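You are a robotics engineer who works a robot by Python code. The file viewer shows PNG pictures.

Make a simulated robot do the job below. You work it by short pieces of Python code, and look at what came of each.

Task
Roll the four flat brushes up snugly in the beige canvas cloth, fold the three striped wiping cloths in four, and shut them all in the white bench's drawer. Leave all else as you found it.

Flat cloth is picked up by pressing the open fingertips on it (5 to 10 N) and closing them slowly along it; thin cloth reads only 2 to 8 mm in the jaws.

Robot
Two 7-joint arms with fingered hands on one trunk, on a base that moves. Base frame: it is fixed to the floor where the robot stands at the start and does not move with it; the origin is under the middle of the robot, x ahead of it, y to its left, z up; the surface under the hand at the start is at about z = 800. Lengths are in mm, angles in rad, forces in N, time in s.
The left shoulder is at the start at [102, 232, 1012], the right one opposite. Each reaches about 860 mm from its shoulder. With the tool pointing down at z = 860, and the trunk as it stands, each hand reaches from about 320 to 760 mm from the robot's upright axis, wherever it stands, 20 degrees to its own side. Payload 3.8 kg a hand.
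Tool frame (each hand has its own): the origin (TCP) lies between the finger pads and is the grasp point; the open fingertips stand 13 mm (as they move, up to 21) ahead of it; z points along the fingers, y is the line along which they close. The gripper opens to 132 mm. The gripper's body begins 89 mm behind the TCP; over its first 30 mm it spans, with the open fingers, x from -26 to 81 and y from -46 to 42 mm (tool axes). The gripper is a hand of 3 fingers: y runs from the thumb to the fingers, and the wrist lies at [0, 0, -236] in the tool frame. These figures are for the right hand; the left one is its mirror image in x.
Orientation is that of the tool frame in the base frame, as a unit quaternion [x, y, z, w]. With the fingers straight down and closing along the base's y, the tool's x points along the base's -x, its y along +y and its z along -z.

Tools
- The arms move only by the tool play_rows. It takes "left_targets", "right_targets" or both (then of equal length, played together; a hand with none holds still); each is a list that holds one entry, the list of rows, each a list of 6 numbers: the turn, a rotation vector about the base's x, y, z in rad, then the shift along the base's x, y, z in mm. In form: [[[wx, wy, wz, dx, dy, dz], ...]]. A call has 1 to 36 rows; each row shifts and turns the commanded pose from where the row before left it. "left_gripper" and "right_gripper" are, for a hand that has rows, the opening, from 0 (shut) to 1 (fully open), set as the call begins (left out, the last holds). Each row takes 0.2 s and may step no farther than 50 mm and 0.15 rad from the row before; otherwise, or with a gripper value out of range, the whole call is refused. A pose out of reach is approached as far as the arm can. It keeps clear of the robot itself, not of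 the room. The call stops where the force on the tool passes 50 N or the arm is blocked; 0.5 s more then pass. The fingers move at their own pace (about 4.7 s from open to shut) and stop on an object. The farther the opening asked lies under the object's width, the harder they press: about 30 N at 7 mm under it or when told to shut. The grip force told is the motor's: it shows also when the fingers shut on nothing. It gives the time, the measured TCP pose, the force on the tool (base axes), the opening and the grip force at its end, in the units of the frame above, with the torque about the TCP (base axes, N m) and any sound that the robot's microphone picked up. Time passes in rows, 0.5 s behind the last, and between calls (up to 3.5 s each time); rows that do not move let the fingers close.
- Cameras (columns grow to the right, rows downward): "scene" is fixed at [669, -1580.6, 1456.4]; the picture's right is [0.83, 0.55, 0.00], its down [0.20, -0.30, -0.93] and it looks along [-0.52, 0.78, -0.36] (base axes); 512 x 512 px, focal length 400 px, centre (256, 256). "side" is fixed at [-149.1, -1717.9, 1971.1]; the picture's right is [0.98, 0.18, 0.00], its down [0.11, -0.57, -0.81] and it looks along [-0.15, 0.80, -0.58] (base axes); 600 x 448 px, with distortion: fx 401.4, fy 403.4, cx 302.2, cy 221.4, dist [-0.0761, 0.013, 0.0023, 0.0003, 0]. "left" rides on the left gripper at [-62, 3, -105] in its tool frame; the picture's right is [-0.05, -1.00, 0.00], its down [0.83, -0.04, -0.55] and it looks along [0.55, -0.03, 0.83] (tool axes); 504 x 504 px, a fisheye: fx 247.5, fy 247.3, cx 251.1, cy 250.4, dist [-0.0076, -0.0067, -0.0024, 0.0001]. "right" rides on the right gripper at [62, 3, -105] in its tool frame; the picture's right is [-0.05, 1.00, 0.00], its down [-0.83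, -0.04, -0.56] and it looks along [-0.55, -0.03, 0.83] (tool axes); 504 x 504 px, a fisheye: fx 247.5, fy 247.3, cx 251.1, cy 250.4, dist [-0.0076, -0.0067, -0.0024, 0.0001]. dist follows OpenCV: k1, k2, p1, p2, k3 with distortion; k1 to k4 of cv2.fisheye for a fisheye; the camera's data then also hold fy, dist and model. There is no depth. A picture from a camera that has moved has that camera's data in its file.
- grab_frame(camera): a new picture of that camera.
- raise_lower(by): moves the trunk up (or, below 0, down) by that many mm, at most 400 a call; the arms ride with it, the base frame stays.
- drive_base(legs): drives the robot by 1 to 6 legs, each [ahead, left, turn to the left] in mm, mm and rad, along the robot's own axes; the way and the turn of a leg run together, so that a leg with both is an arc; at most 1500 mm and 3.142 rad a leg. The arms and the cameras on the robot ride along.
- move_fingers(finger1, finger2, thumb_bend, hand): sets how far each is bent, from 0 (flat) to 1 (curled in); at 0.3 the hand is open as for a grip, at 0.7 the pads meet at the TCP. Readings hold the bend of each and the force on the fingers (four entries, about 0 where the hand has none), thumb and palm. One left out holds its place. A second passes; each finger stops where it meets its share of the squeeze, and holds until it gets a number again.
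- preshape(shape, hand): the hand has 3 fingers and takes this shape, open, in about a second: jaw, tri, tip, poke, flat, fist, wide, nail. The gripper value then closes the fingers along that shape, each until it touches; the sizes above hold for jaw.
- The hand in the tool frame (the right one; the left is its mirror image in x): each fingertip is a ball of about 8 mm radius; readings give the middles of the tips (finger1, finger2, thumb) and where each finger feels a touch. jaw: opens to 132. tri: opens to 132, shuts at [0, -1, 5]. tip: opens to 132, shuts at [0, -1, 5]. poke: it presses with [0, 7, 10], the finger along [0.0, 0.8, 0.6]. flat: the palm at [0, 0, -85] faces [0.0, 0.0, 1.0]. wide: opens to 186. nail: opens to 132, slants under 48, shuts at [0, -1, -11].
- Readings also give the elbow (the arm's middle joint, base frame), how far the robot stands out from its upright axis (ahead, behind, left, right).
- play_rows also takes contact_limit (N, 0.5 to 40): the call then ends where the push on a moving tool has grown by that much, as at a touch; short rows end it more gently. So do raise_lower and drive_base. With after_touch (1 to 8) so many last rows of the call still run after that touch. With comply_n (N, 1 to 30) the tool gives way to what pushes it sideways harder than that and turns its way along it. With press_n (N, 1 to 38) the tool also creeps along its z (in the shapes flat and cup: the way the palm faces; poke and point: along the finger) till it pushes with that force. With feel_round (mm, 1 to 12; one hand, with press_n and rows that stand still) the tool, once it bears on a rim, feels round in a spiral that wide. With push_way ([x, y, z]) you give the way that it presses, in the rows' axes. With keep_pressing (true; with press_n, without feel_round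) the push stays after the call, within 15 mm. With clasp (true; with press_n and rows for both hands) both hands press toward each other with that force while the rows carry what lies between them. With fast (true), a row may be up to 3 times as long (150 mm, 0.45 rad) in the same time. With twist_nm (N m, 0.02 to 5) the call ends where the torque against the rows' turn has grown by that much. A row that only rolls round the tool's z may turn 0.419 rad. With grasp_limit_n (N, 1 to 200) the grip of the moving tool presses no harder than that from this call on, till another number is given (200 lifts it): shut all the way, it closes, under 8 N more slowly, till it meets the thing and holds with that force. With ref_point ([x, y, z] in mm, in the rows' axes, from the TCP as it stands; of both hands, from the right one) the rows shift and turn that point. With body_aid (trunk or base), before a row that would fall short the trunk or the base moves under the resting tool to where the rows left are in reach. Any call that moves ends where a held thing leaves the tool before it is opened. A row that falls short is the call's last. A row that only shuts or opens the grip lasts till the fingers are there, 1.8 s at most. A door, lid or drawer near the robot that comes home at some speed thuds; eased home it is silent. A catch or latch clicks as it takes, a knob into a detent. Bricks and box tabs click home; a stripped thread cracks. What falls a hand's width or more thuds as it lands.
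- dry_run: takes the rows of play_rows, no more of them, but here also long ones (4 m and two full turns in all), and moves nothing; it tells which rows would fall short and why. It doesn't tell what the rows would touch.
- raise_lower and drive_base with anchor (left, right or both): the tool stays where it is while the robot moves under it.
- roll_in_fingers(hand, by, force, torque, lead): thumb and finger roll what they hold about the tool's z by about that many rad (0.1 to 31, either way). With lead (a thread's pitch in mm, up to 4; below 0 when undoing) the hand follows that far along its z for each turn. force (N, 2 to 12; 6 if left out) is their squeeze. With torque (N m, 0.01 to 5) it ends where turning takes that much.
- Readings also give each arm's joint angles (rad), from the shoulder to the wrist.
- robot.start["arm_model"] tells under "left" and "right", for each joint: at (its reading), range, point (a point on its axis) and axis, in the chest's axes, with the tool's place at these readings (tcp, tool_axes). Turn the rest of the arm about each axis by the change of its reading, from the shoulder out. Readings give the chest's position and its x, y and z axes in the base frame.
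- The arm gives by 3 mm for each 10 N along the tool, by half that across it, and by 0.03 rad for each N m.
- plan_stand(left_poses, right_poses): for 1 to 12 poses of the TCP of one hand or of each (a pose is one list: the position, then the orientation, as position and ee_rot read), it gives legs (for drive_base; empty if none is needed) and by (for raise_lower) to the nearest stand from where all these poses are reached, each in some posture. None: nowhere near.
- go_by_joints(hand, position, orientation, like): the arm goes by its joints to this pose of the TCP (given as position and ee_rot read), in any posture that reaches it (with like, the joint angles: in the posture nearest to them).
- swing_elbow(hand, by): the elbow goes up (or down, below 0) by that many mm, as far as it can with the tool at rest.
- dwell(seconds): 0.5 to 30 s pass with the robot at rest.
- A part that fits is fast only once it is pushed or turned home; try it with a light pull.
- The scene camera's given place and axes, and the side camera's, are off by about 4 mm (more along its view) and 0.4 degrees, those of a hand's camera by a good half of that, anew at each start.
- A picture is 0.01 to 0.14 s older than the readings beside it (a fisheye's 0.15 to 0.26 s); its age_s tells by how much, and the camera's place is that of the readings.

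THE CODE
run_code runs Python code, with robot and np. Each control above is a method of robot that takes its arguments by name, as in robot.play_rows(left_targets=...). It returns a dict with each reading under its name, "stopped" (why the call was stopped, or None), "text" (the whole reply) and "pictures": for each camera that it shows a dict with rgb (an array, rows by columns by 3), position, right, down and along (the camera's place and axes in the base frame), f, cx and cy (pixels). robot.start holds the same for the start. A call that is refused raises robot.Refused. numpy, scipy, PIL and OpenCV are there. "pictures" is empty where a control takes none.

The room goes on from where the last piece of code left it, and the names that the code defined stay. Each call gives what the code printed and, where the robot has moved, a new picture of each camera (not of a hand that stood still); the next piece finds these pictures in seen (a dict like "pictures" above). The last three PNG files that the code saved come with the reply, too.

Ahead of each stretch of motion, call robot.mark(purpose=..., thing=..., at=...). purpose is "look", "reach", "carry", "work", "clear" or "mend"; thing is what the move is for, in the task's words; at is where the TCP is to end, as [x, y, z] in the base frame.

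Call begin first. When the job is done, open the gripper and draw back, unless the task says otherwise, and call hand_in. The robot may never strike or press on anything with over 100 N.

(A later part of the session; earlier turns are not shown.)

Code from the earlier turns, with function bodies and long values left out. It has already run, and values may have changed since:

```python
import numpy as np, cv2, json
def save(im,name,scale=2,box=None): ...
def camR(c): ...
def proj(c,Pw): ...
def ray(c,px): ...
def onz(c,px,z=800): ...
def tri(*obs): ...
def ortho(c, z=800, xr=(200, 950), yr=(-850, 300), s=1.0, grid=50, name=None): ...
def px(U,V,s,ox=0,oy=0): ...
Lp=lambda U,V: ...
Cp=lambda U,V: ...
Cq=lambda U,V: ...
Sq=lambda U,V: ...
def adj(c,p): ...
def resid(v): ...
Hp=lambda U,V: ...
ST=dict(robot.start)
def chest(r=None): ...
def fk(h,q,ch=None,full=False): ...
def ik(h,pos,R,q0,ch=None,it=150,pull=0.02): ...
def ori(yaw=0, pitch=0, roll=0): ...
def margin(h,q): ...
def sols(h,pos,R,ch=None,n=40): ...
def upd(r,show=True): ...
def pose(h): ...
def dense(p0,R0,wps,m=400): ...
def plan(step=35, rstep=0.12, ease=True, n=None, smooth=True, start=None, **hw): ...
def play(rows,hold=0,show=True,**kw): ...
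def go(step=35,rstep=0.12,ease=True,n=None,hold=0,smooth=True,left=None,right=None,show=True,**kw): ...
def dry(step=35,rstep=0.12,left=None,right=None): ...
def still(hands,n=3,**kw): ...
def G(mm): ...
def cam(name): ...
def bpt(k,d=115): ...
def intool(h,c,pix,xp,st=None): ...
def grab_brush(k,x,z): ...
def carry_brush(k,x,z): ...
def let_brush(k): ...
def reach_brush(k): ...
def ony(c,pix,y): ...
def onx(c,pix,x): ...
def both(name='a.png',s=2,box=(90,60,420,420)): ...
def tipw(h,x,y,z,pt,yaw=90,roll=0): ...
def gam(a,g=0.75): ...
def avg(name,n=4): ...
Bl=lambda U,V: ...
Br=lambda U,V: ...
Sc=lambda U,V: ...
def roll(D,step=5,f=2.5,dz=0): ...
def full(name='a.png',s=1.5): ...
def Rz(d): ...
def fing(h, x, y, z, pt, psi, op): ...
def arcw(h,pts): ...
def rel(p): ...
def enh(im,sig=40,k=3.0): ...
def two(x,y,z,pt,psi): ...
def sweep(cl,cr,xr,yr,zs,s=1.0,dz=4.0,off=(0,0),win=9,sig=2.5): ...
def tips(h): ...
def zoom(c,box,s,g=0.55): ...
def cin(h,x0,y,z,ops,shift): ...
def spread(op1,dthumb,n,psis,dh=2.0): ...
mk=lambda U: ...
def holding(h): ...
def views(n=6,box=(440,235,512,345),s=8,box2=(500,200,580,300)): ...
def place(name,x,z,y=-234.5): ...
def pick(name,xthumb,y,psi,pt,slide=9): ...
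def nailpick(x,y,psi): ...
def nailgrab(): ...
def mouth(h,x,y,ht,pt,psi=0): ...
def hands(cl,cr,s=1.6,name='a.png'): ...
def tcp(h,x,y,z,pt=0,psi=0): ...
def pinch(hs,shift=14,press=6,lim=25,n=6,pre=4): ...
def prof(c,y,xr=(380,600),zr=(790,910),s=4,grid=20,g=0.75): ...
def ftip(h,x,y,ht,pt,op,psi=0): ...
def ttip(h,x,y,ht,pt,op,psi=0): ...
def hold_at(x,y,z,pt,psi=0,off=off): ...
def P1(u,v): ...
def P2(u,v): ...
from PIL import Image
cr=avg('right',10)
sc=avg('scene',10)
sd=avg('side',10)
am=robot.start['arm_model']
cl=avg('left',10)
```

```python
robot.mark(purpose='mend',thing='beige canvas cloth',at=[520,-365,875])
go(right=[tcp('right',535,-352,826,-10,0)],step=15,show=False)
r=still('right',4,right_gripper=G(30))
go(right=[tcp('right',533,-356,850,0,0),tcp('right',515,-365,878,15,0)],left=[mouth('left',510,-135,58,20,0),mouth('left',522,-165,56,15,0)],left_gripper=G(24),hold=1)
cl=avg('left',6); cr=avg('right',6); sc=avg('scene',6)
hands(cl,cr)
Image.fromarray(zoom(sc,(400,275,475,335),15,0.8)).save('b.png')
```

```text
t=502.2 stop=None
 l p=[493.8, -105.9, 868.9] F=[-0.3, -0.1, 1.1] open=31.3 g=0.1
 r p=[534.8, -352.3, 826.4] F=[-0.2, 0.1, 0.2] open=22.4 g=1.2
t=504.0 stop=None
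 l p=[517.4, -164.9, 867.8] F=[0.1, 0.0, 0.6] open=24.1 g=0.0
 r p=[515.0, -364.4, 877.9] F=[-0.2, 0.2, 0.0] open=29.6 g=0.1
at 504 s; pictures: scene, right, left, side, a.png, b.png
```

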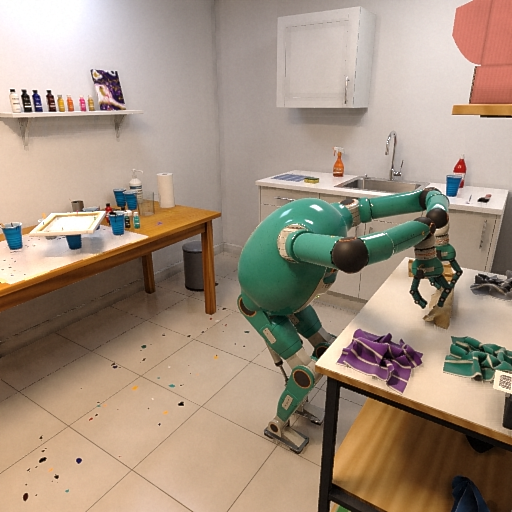

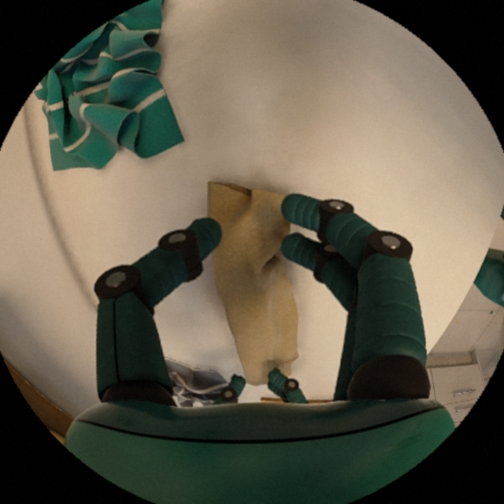

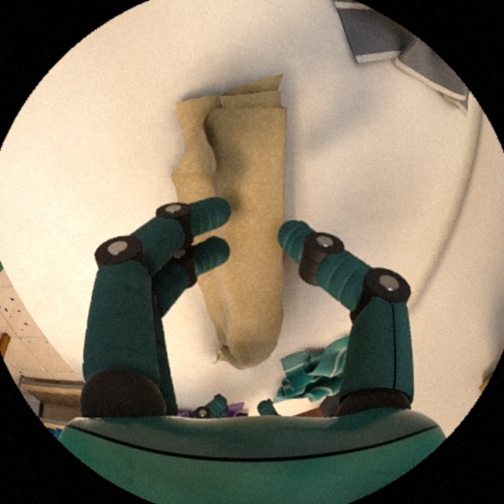

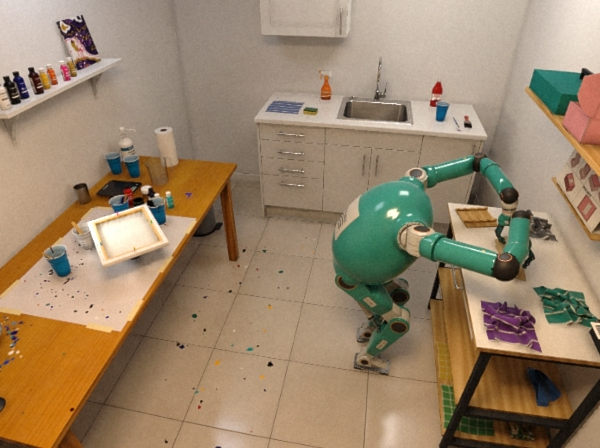

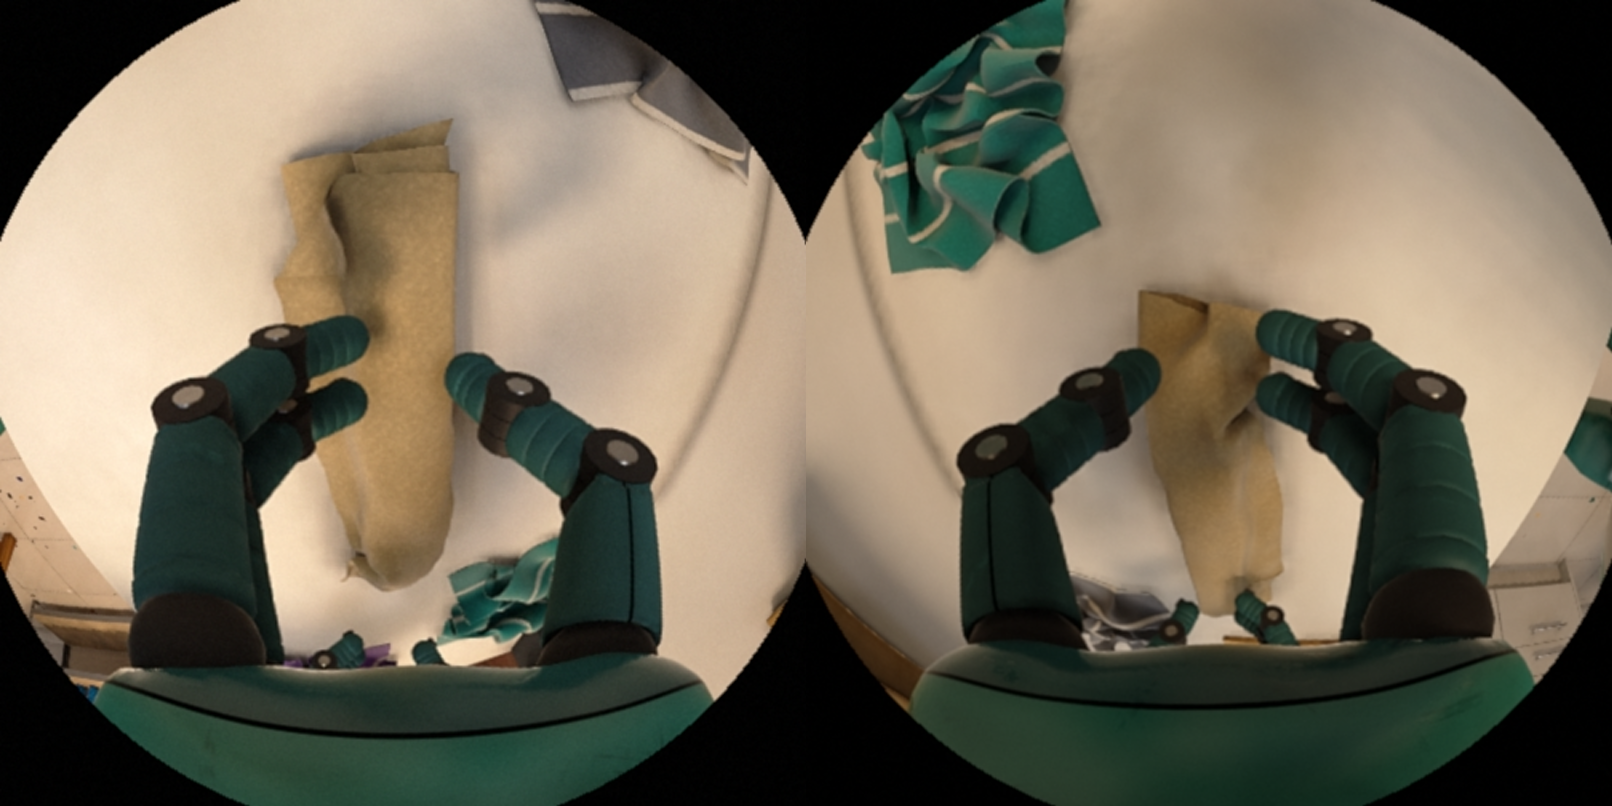

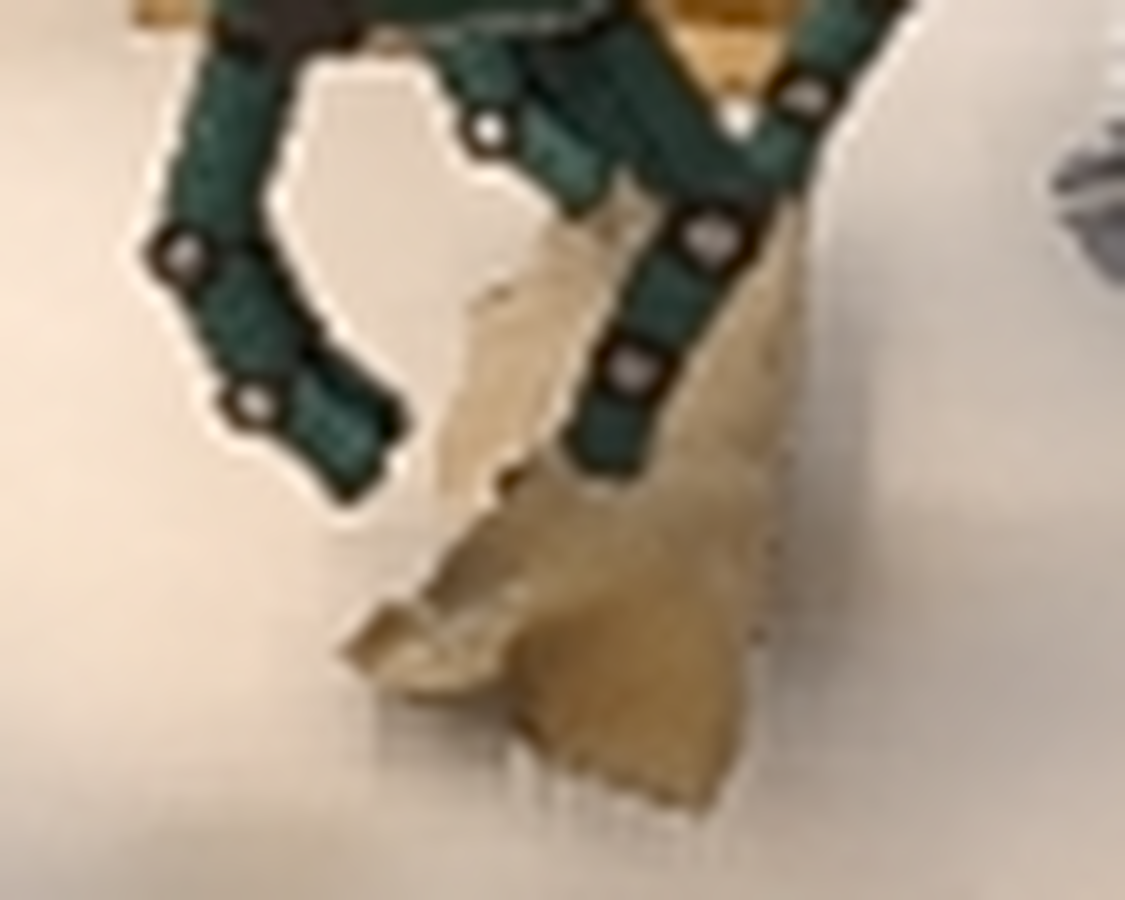

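```python
cl=avg('left',10); cr=avg('right',10); sc=avg('scene',10)
o2=ortho(cl,z=825,xr=(460,590),yr=(-400,-60),s=5,grid=20,name='a.png')
o1=ortho(cr,z=821,xr=(460,590),yr=(-400,-60),s=5,grid=20,name='b.png')
Image.fromarray(np.hstack([zoom(cr,(200,170,320,290),7,0.7),zoom(cl,(195,320,295,390),12,0.9)[:,:1100]])).save('c.png')
print(cl['position'],cr['position'])
ps=(400+340/15-0.5,275+655/15-0.5)
print(onz(sc,ps,820),onz(sc,ps,810),onz(sc,ps,830))
```

```text
[ 486.8 -101.9  968.2] [ 484.6 -426.3  977.7]
[ 492.23280085 -365.54331351  820.        ] [ 489.46231763 -346.46295129  810.        ] [ 495.00328407 -384.62367573  830.        ]
at 504 s; pictures: a.png, b.png, c.png
```

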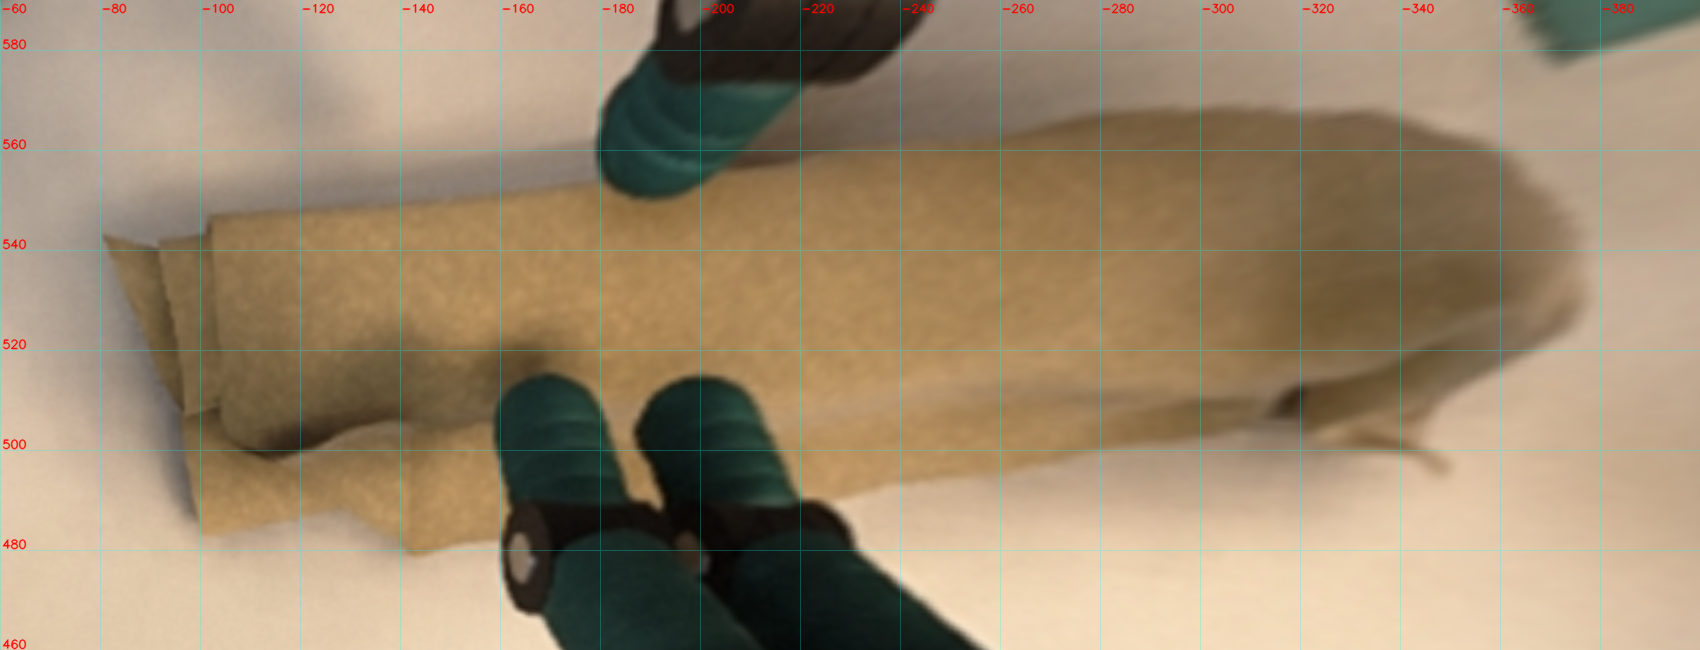

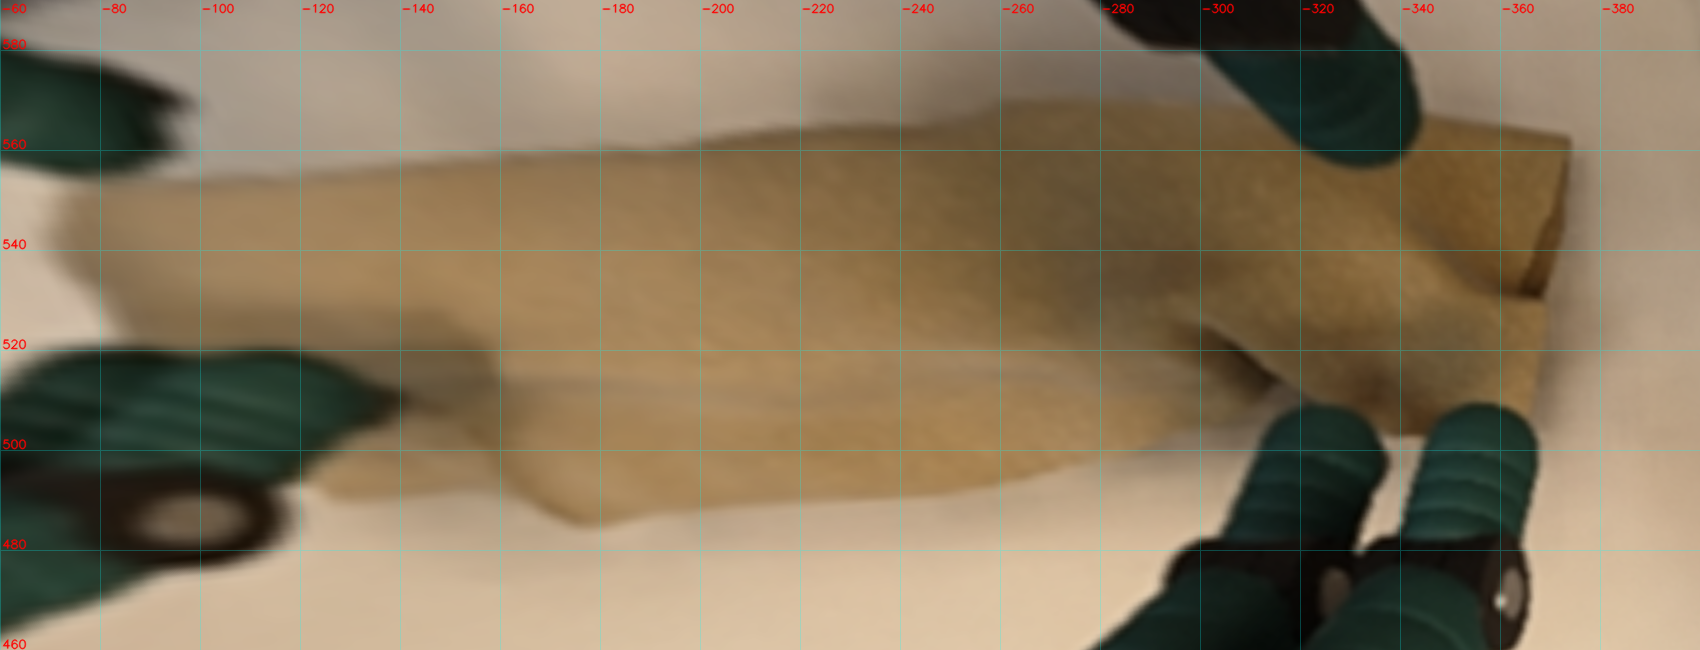

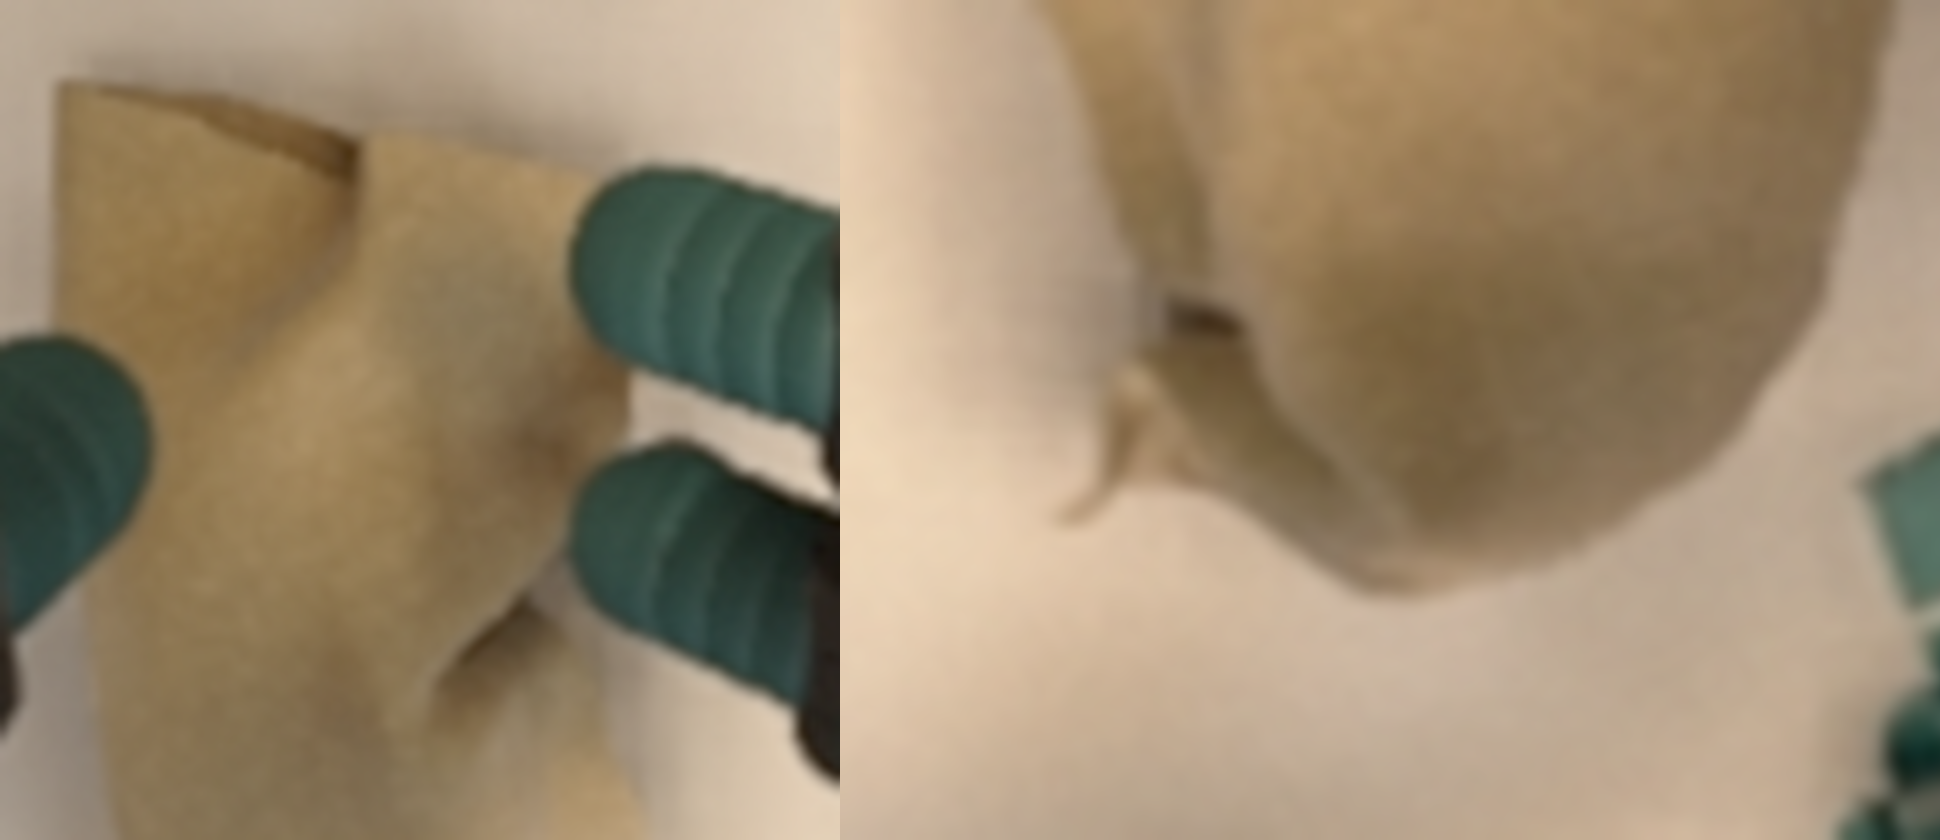

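```python
robot.mark(purpose='mend',thing='beige canvas cloth',at=[528,-346,827])
go(right=[ftip('right',482,-350,38,26,30),ftip('right',484,-346,9.6,30,30)],step=20,show=False)
print(tips('right').round(1).tolist(),ST['right_force'])
go(right=[ftip('right',508,-346,9.6,30,30)],step=8)
print(tips('right').round(1).tolist())
cr=avg('right',4); sc=avg('scene',6)
Image.fromarray(np.hstack([zoom(cr,(160,150,350,330),5,0.7),zoom(sc,(400,275,470,335),15,0.8)])).save('a.png')
```

```text
[[485.2, -357.7, 812.4], [484.9, -334.1, 812.0], [525.1, -345.6, 836.9]] [-0.3, 0.2, -0.1]
t=507.0 stop=None
 l p=[517.4, -164.7, 867.8] F=[-0.1, 0.2, 0.8] open=24.1 g=0.1
 r p=[525.5, -346.7, 828.7] F=[-0.6, 0.2, 0.1] open=29.8 g=0.1
[[508.4, -358.2, 812.6], [508.1, -334.6, 812.5], [548.5, -346.2, 837.1]]
at 507 s; pictures: scene, right, side, a.png
```

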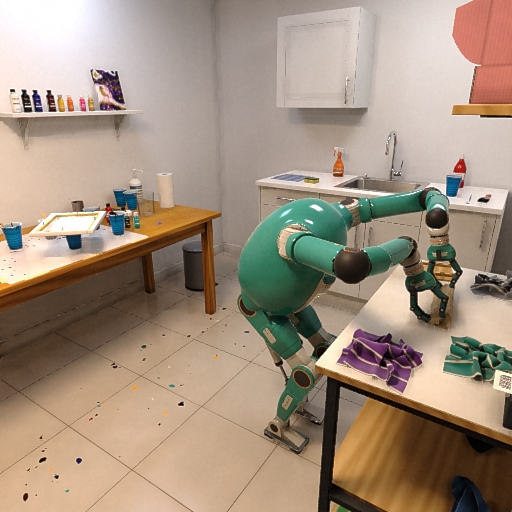

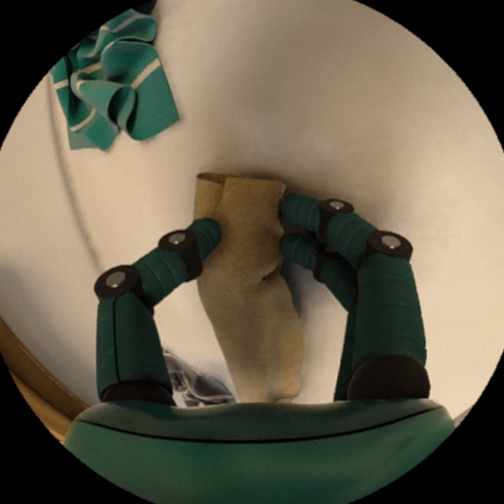

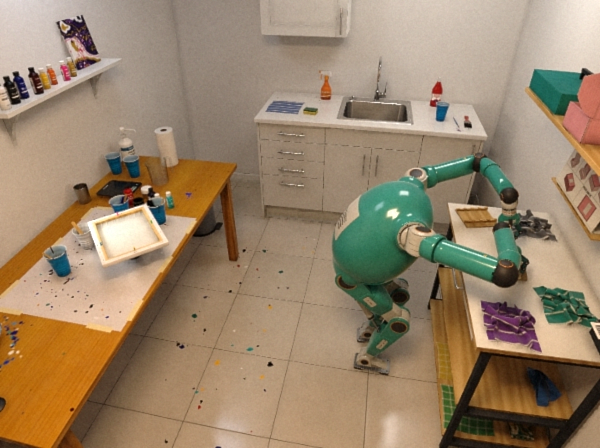

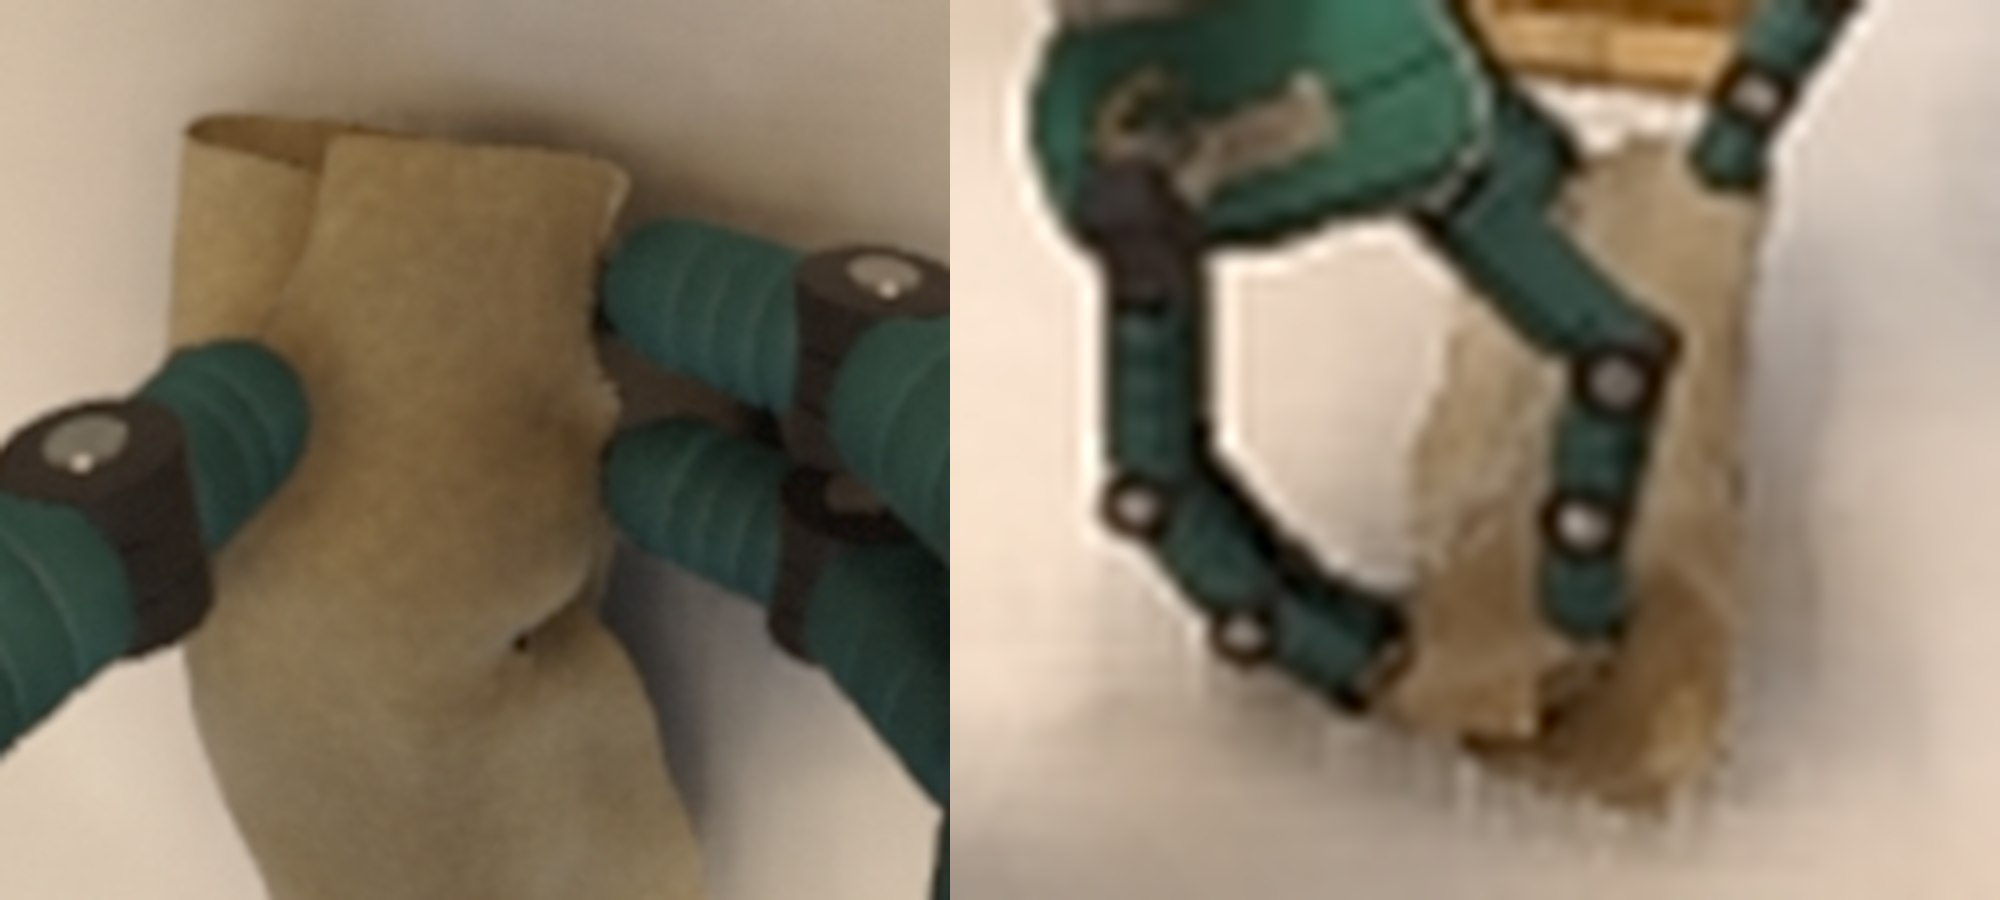

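```python
go(right=[ftip('right',509,-346,13,30,0)],n=6,ease=False,hold=2,right_gripper=0,grasp_limit_n=22)
print(holding('right'),tips('right').round(1).tolist())
cr=avg('right',4); sc=avg('scene',6)
Image.fromarray(np.hstack([zoom(cr,(160,150,350,330),5,0.7),zoom(sc,(400,275,470,335),15,0.8)])).save('a.png')
```

```text
t=509.1 stop=None
 l p=[517.4, -164.7, 867.8] F=[-0.1, 0.3, 0.7] open=24.1 g=0.1
 r p=[513.0, -345.9, 824.0] F=[-0.4, 0.2, 0.2] open=0.0 g=21.6
8.7 [[515.2, -358.1, 820.1], [511.9, -334.0, 816.3], [520.9, -346.2, 822.9]]
at 515 s; pictures: scene, right, side, a.png
```

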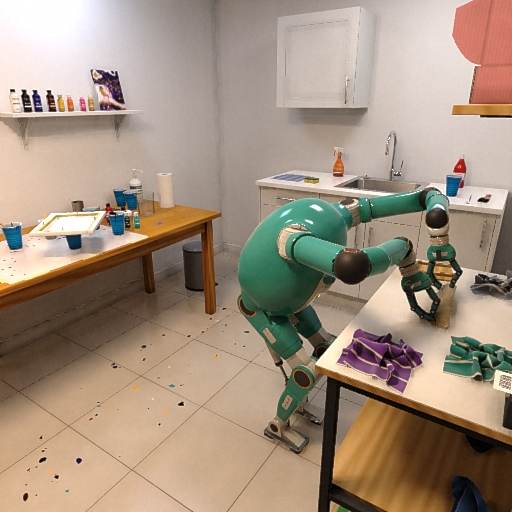

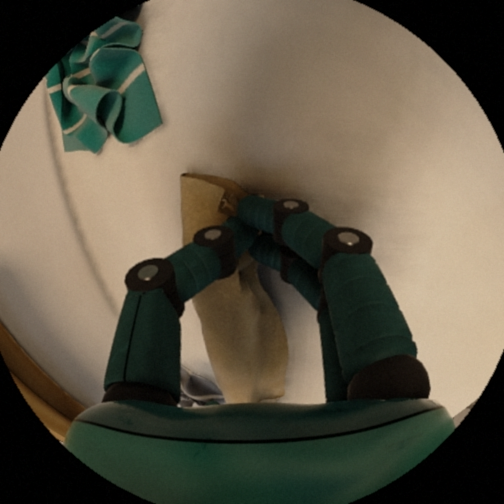

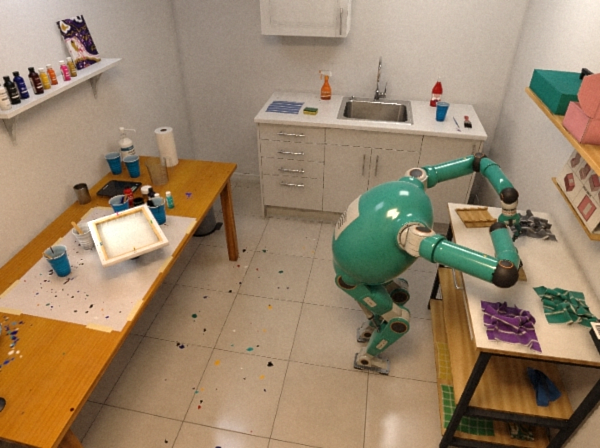

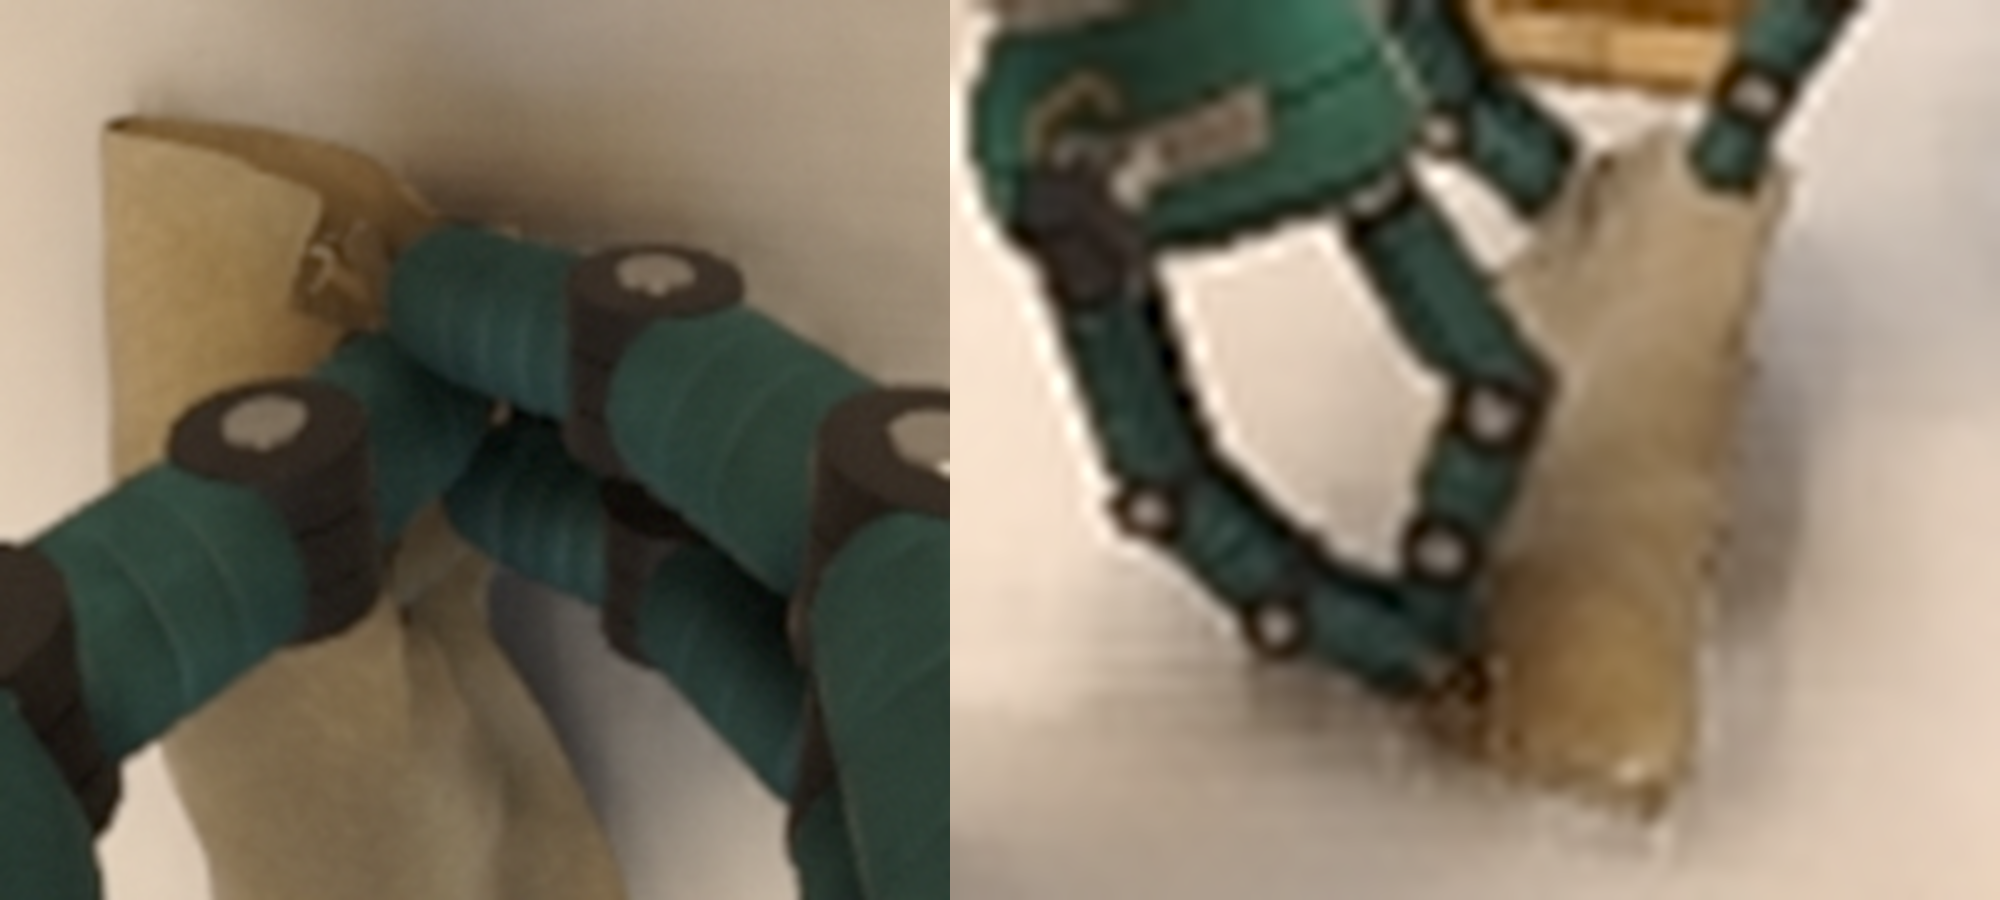

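```python
p,R=pose('right')
go(right=[(p+[4,0,18],ori(90,26)),(p+[16,0,38],ori(90,18))],step=12)
print(holding('right'),ST['right_fingertips'])
cr=avg('right',4); sc=avg('scene',6); cl=avg('left',4)
Image.fromarray(np.hstack([zoom(cr,(160,150,350,330),5,0.7),zoom(sc,(400,275,470,335),15,0.8)])).save('a.png')
Image.fromarray(zoom(cl,(150,240,350,420),5,0.8)).save('b.png')
```

```text
t=516.2 stop=None
 l p=[517.4, -164.7, 867.8] F=[0.1, 0.1, 0.7] open=24.1 g=0.0
 r p=[529.3, -345.4, 861.7] F=[-0.1, 0.3, -0.1] open=0.0 g=22.4
8.7 [[12.2, 0.0, 4.5], [-11.9, 4.8, 6.1], [0.3, -6.3, 4.9]]
at 516 s; pictures: scene, right, side, a.png, b.png
```

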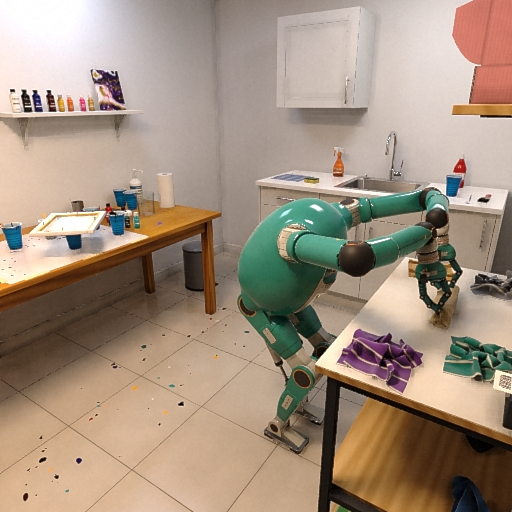

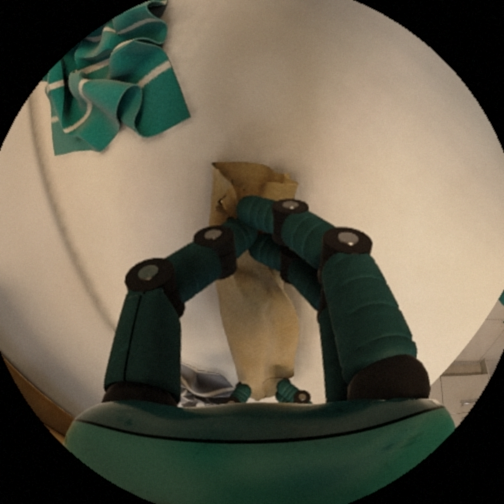

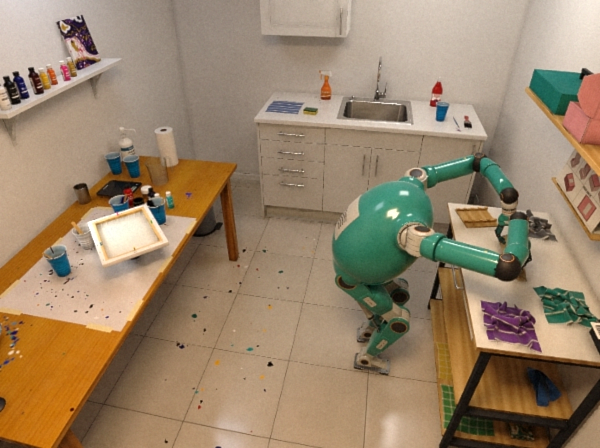

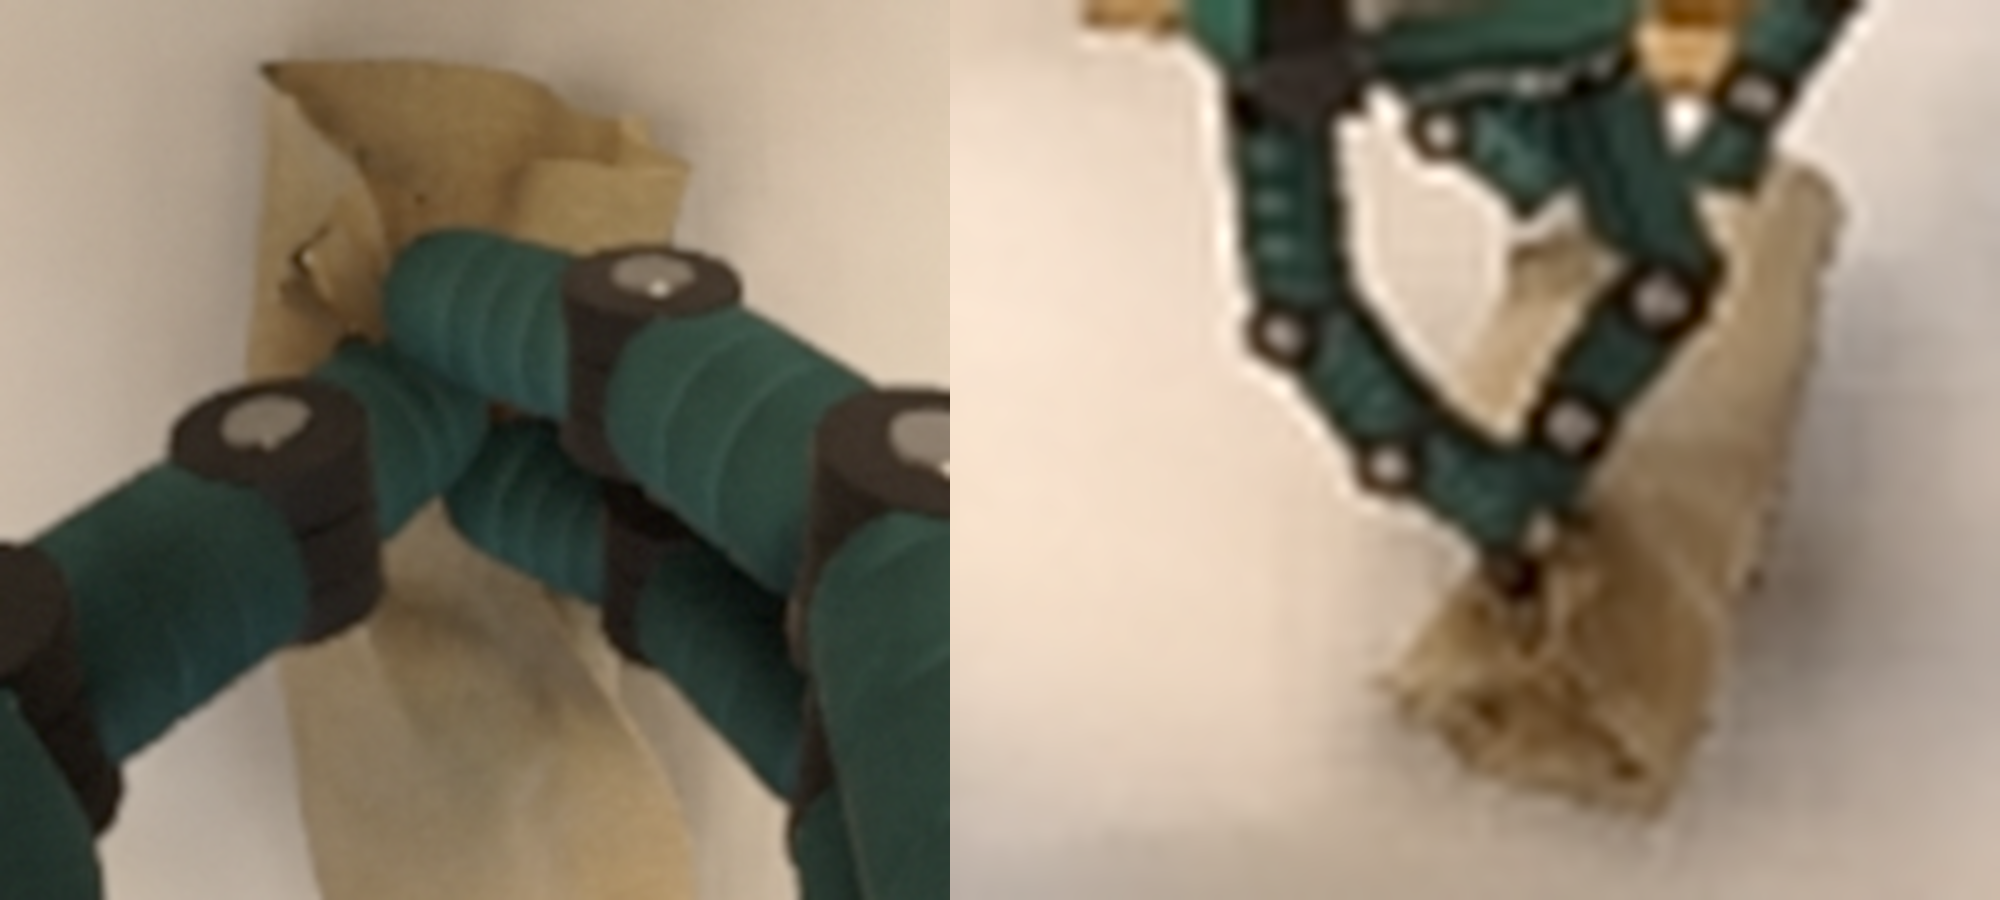

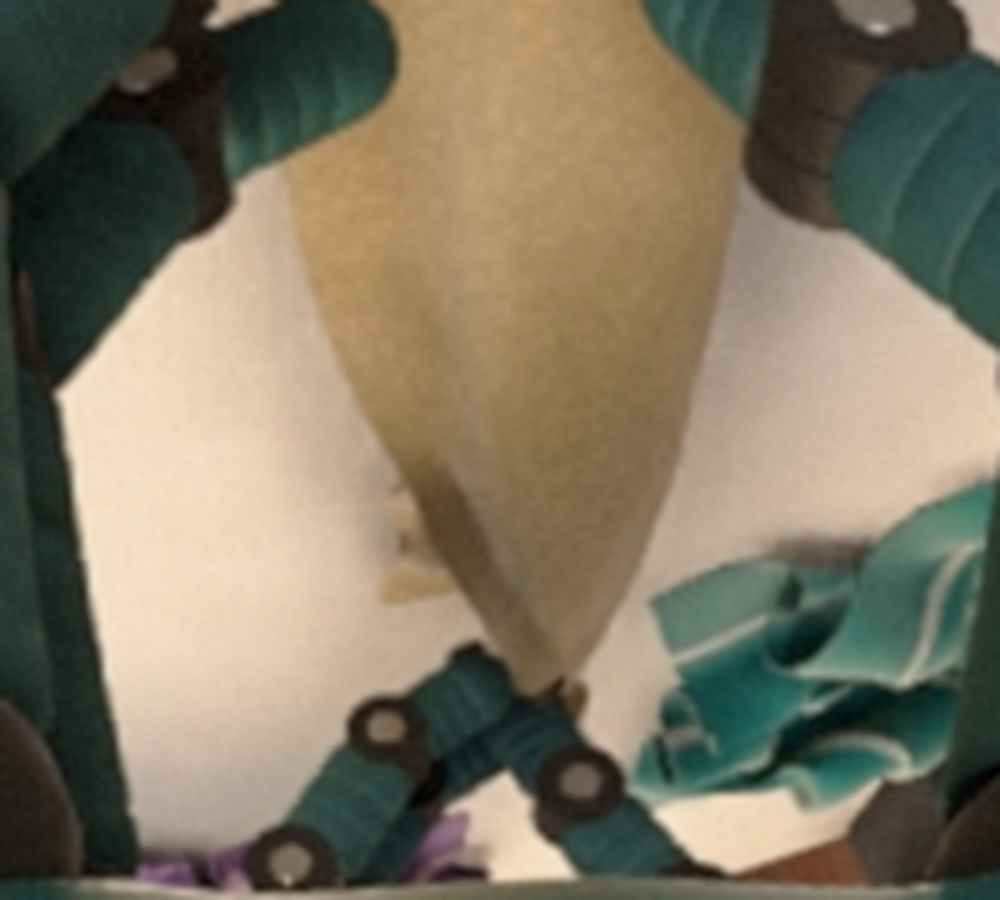

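```python
robot.mark(purpose='mend',thing='beige canvas cloth',at=[570,-345,876])
go(right=[tcp('right',548,-345,873,10,0),tcp('right',572,-345,877,0,0)],left=[ftip('left',478,-168,50,22,30),ftip('left',465,-175,30,28,30)],step=14,left_gripper=G(30))
print(holding('right'))
cr=avg('right',4); sc=avg('scene',6); cl=avg('left',4)
hands(cl,cr)
Image.fromarray(zoom(sc,(400,265,480,335),14,0.8)).save('b.png')
```

```text
t=517.7 stop=None
 l p=[480.6, -174.6, 851.9] F=[-0.6, 0.4, 1.0] open=29.8 g=0.1
 r p=[571.7, -345.0, 877.4] F=[-0.1, 0.2, 0.0] open=0.0 g=21.5
8.9
at 518 s; pictures: scene, right, left, side, a.png, b.png
```

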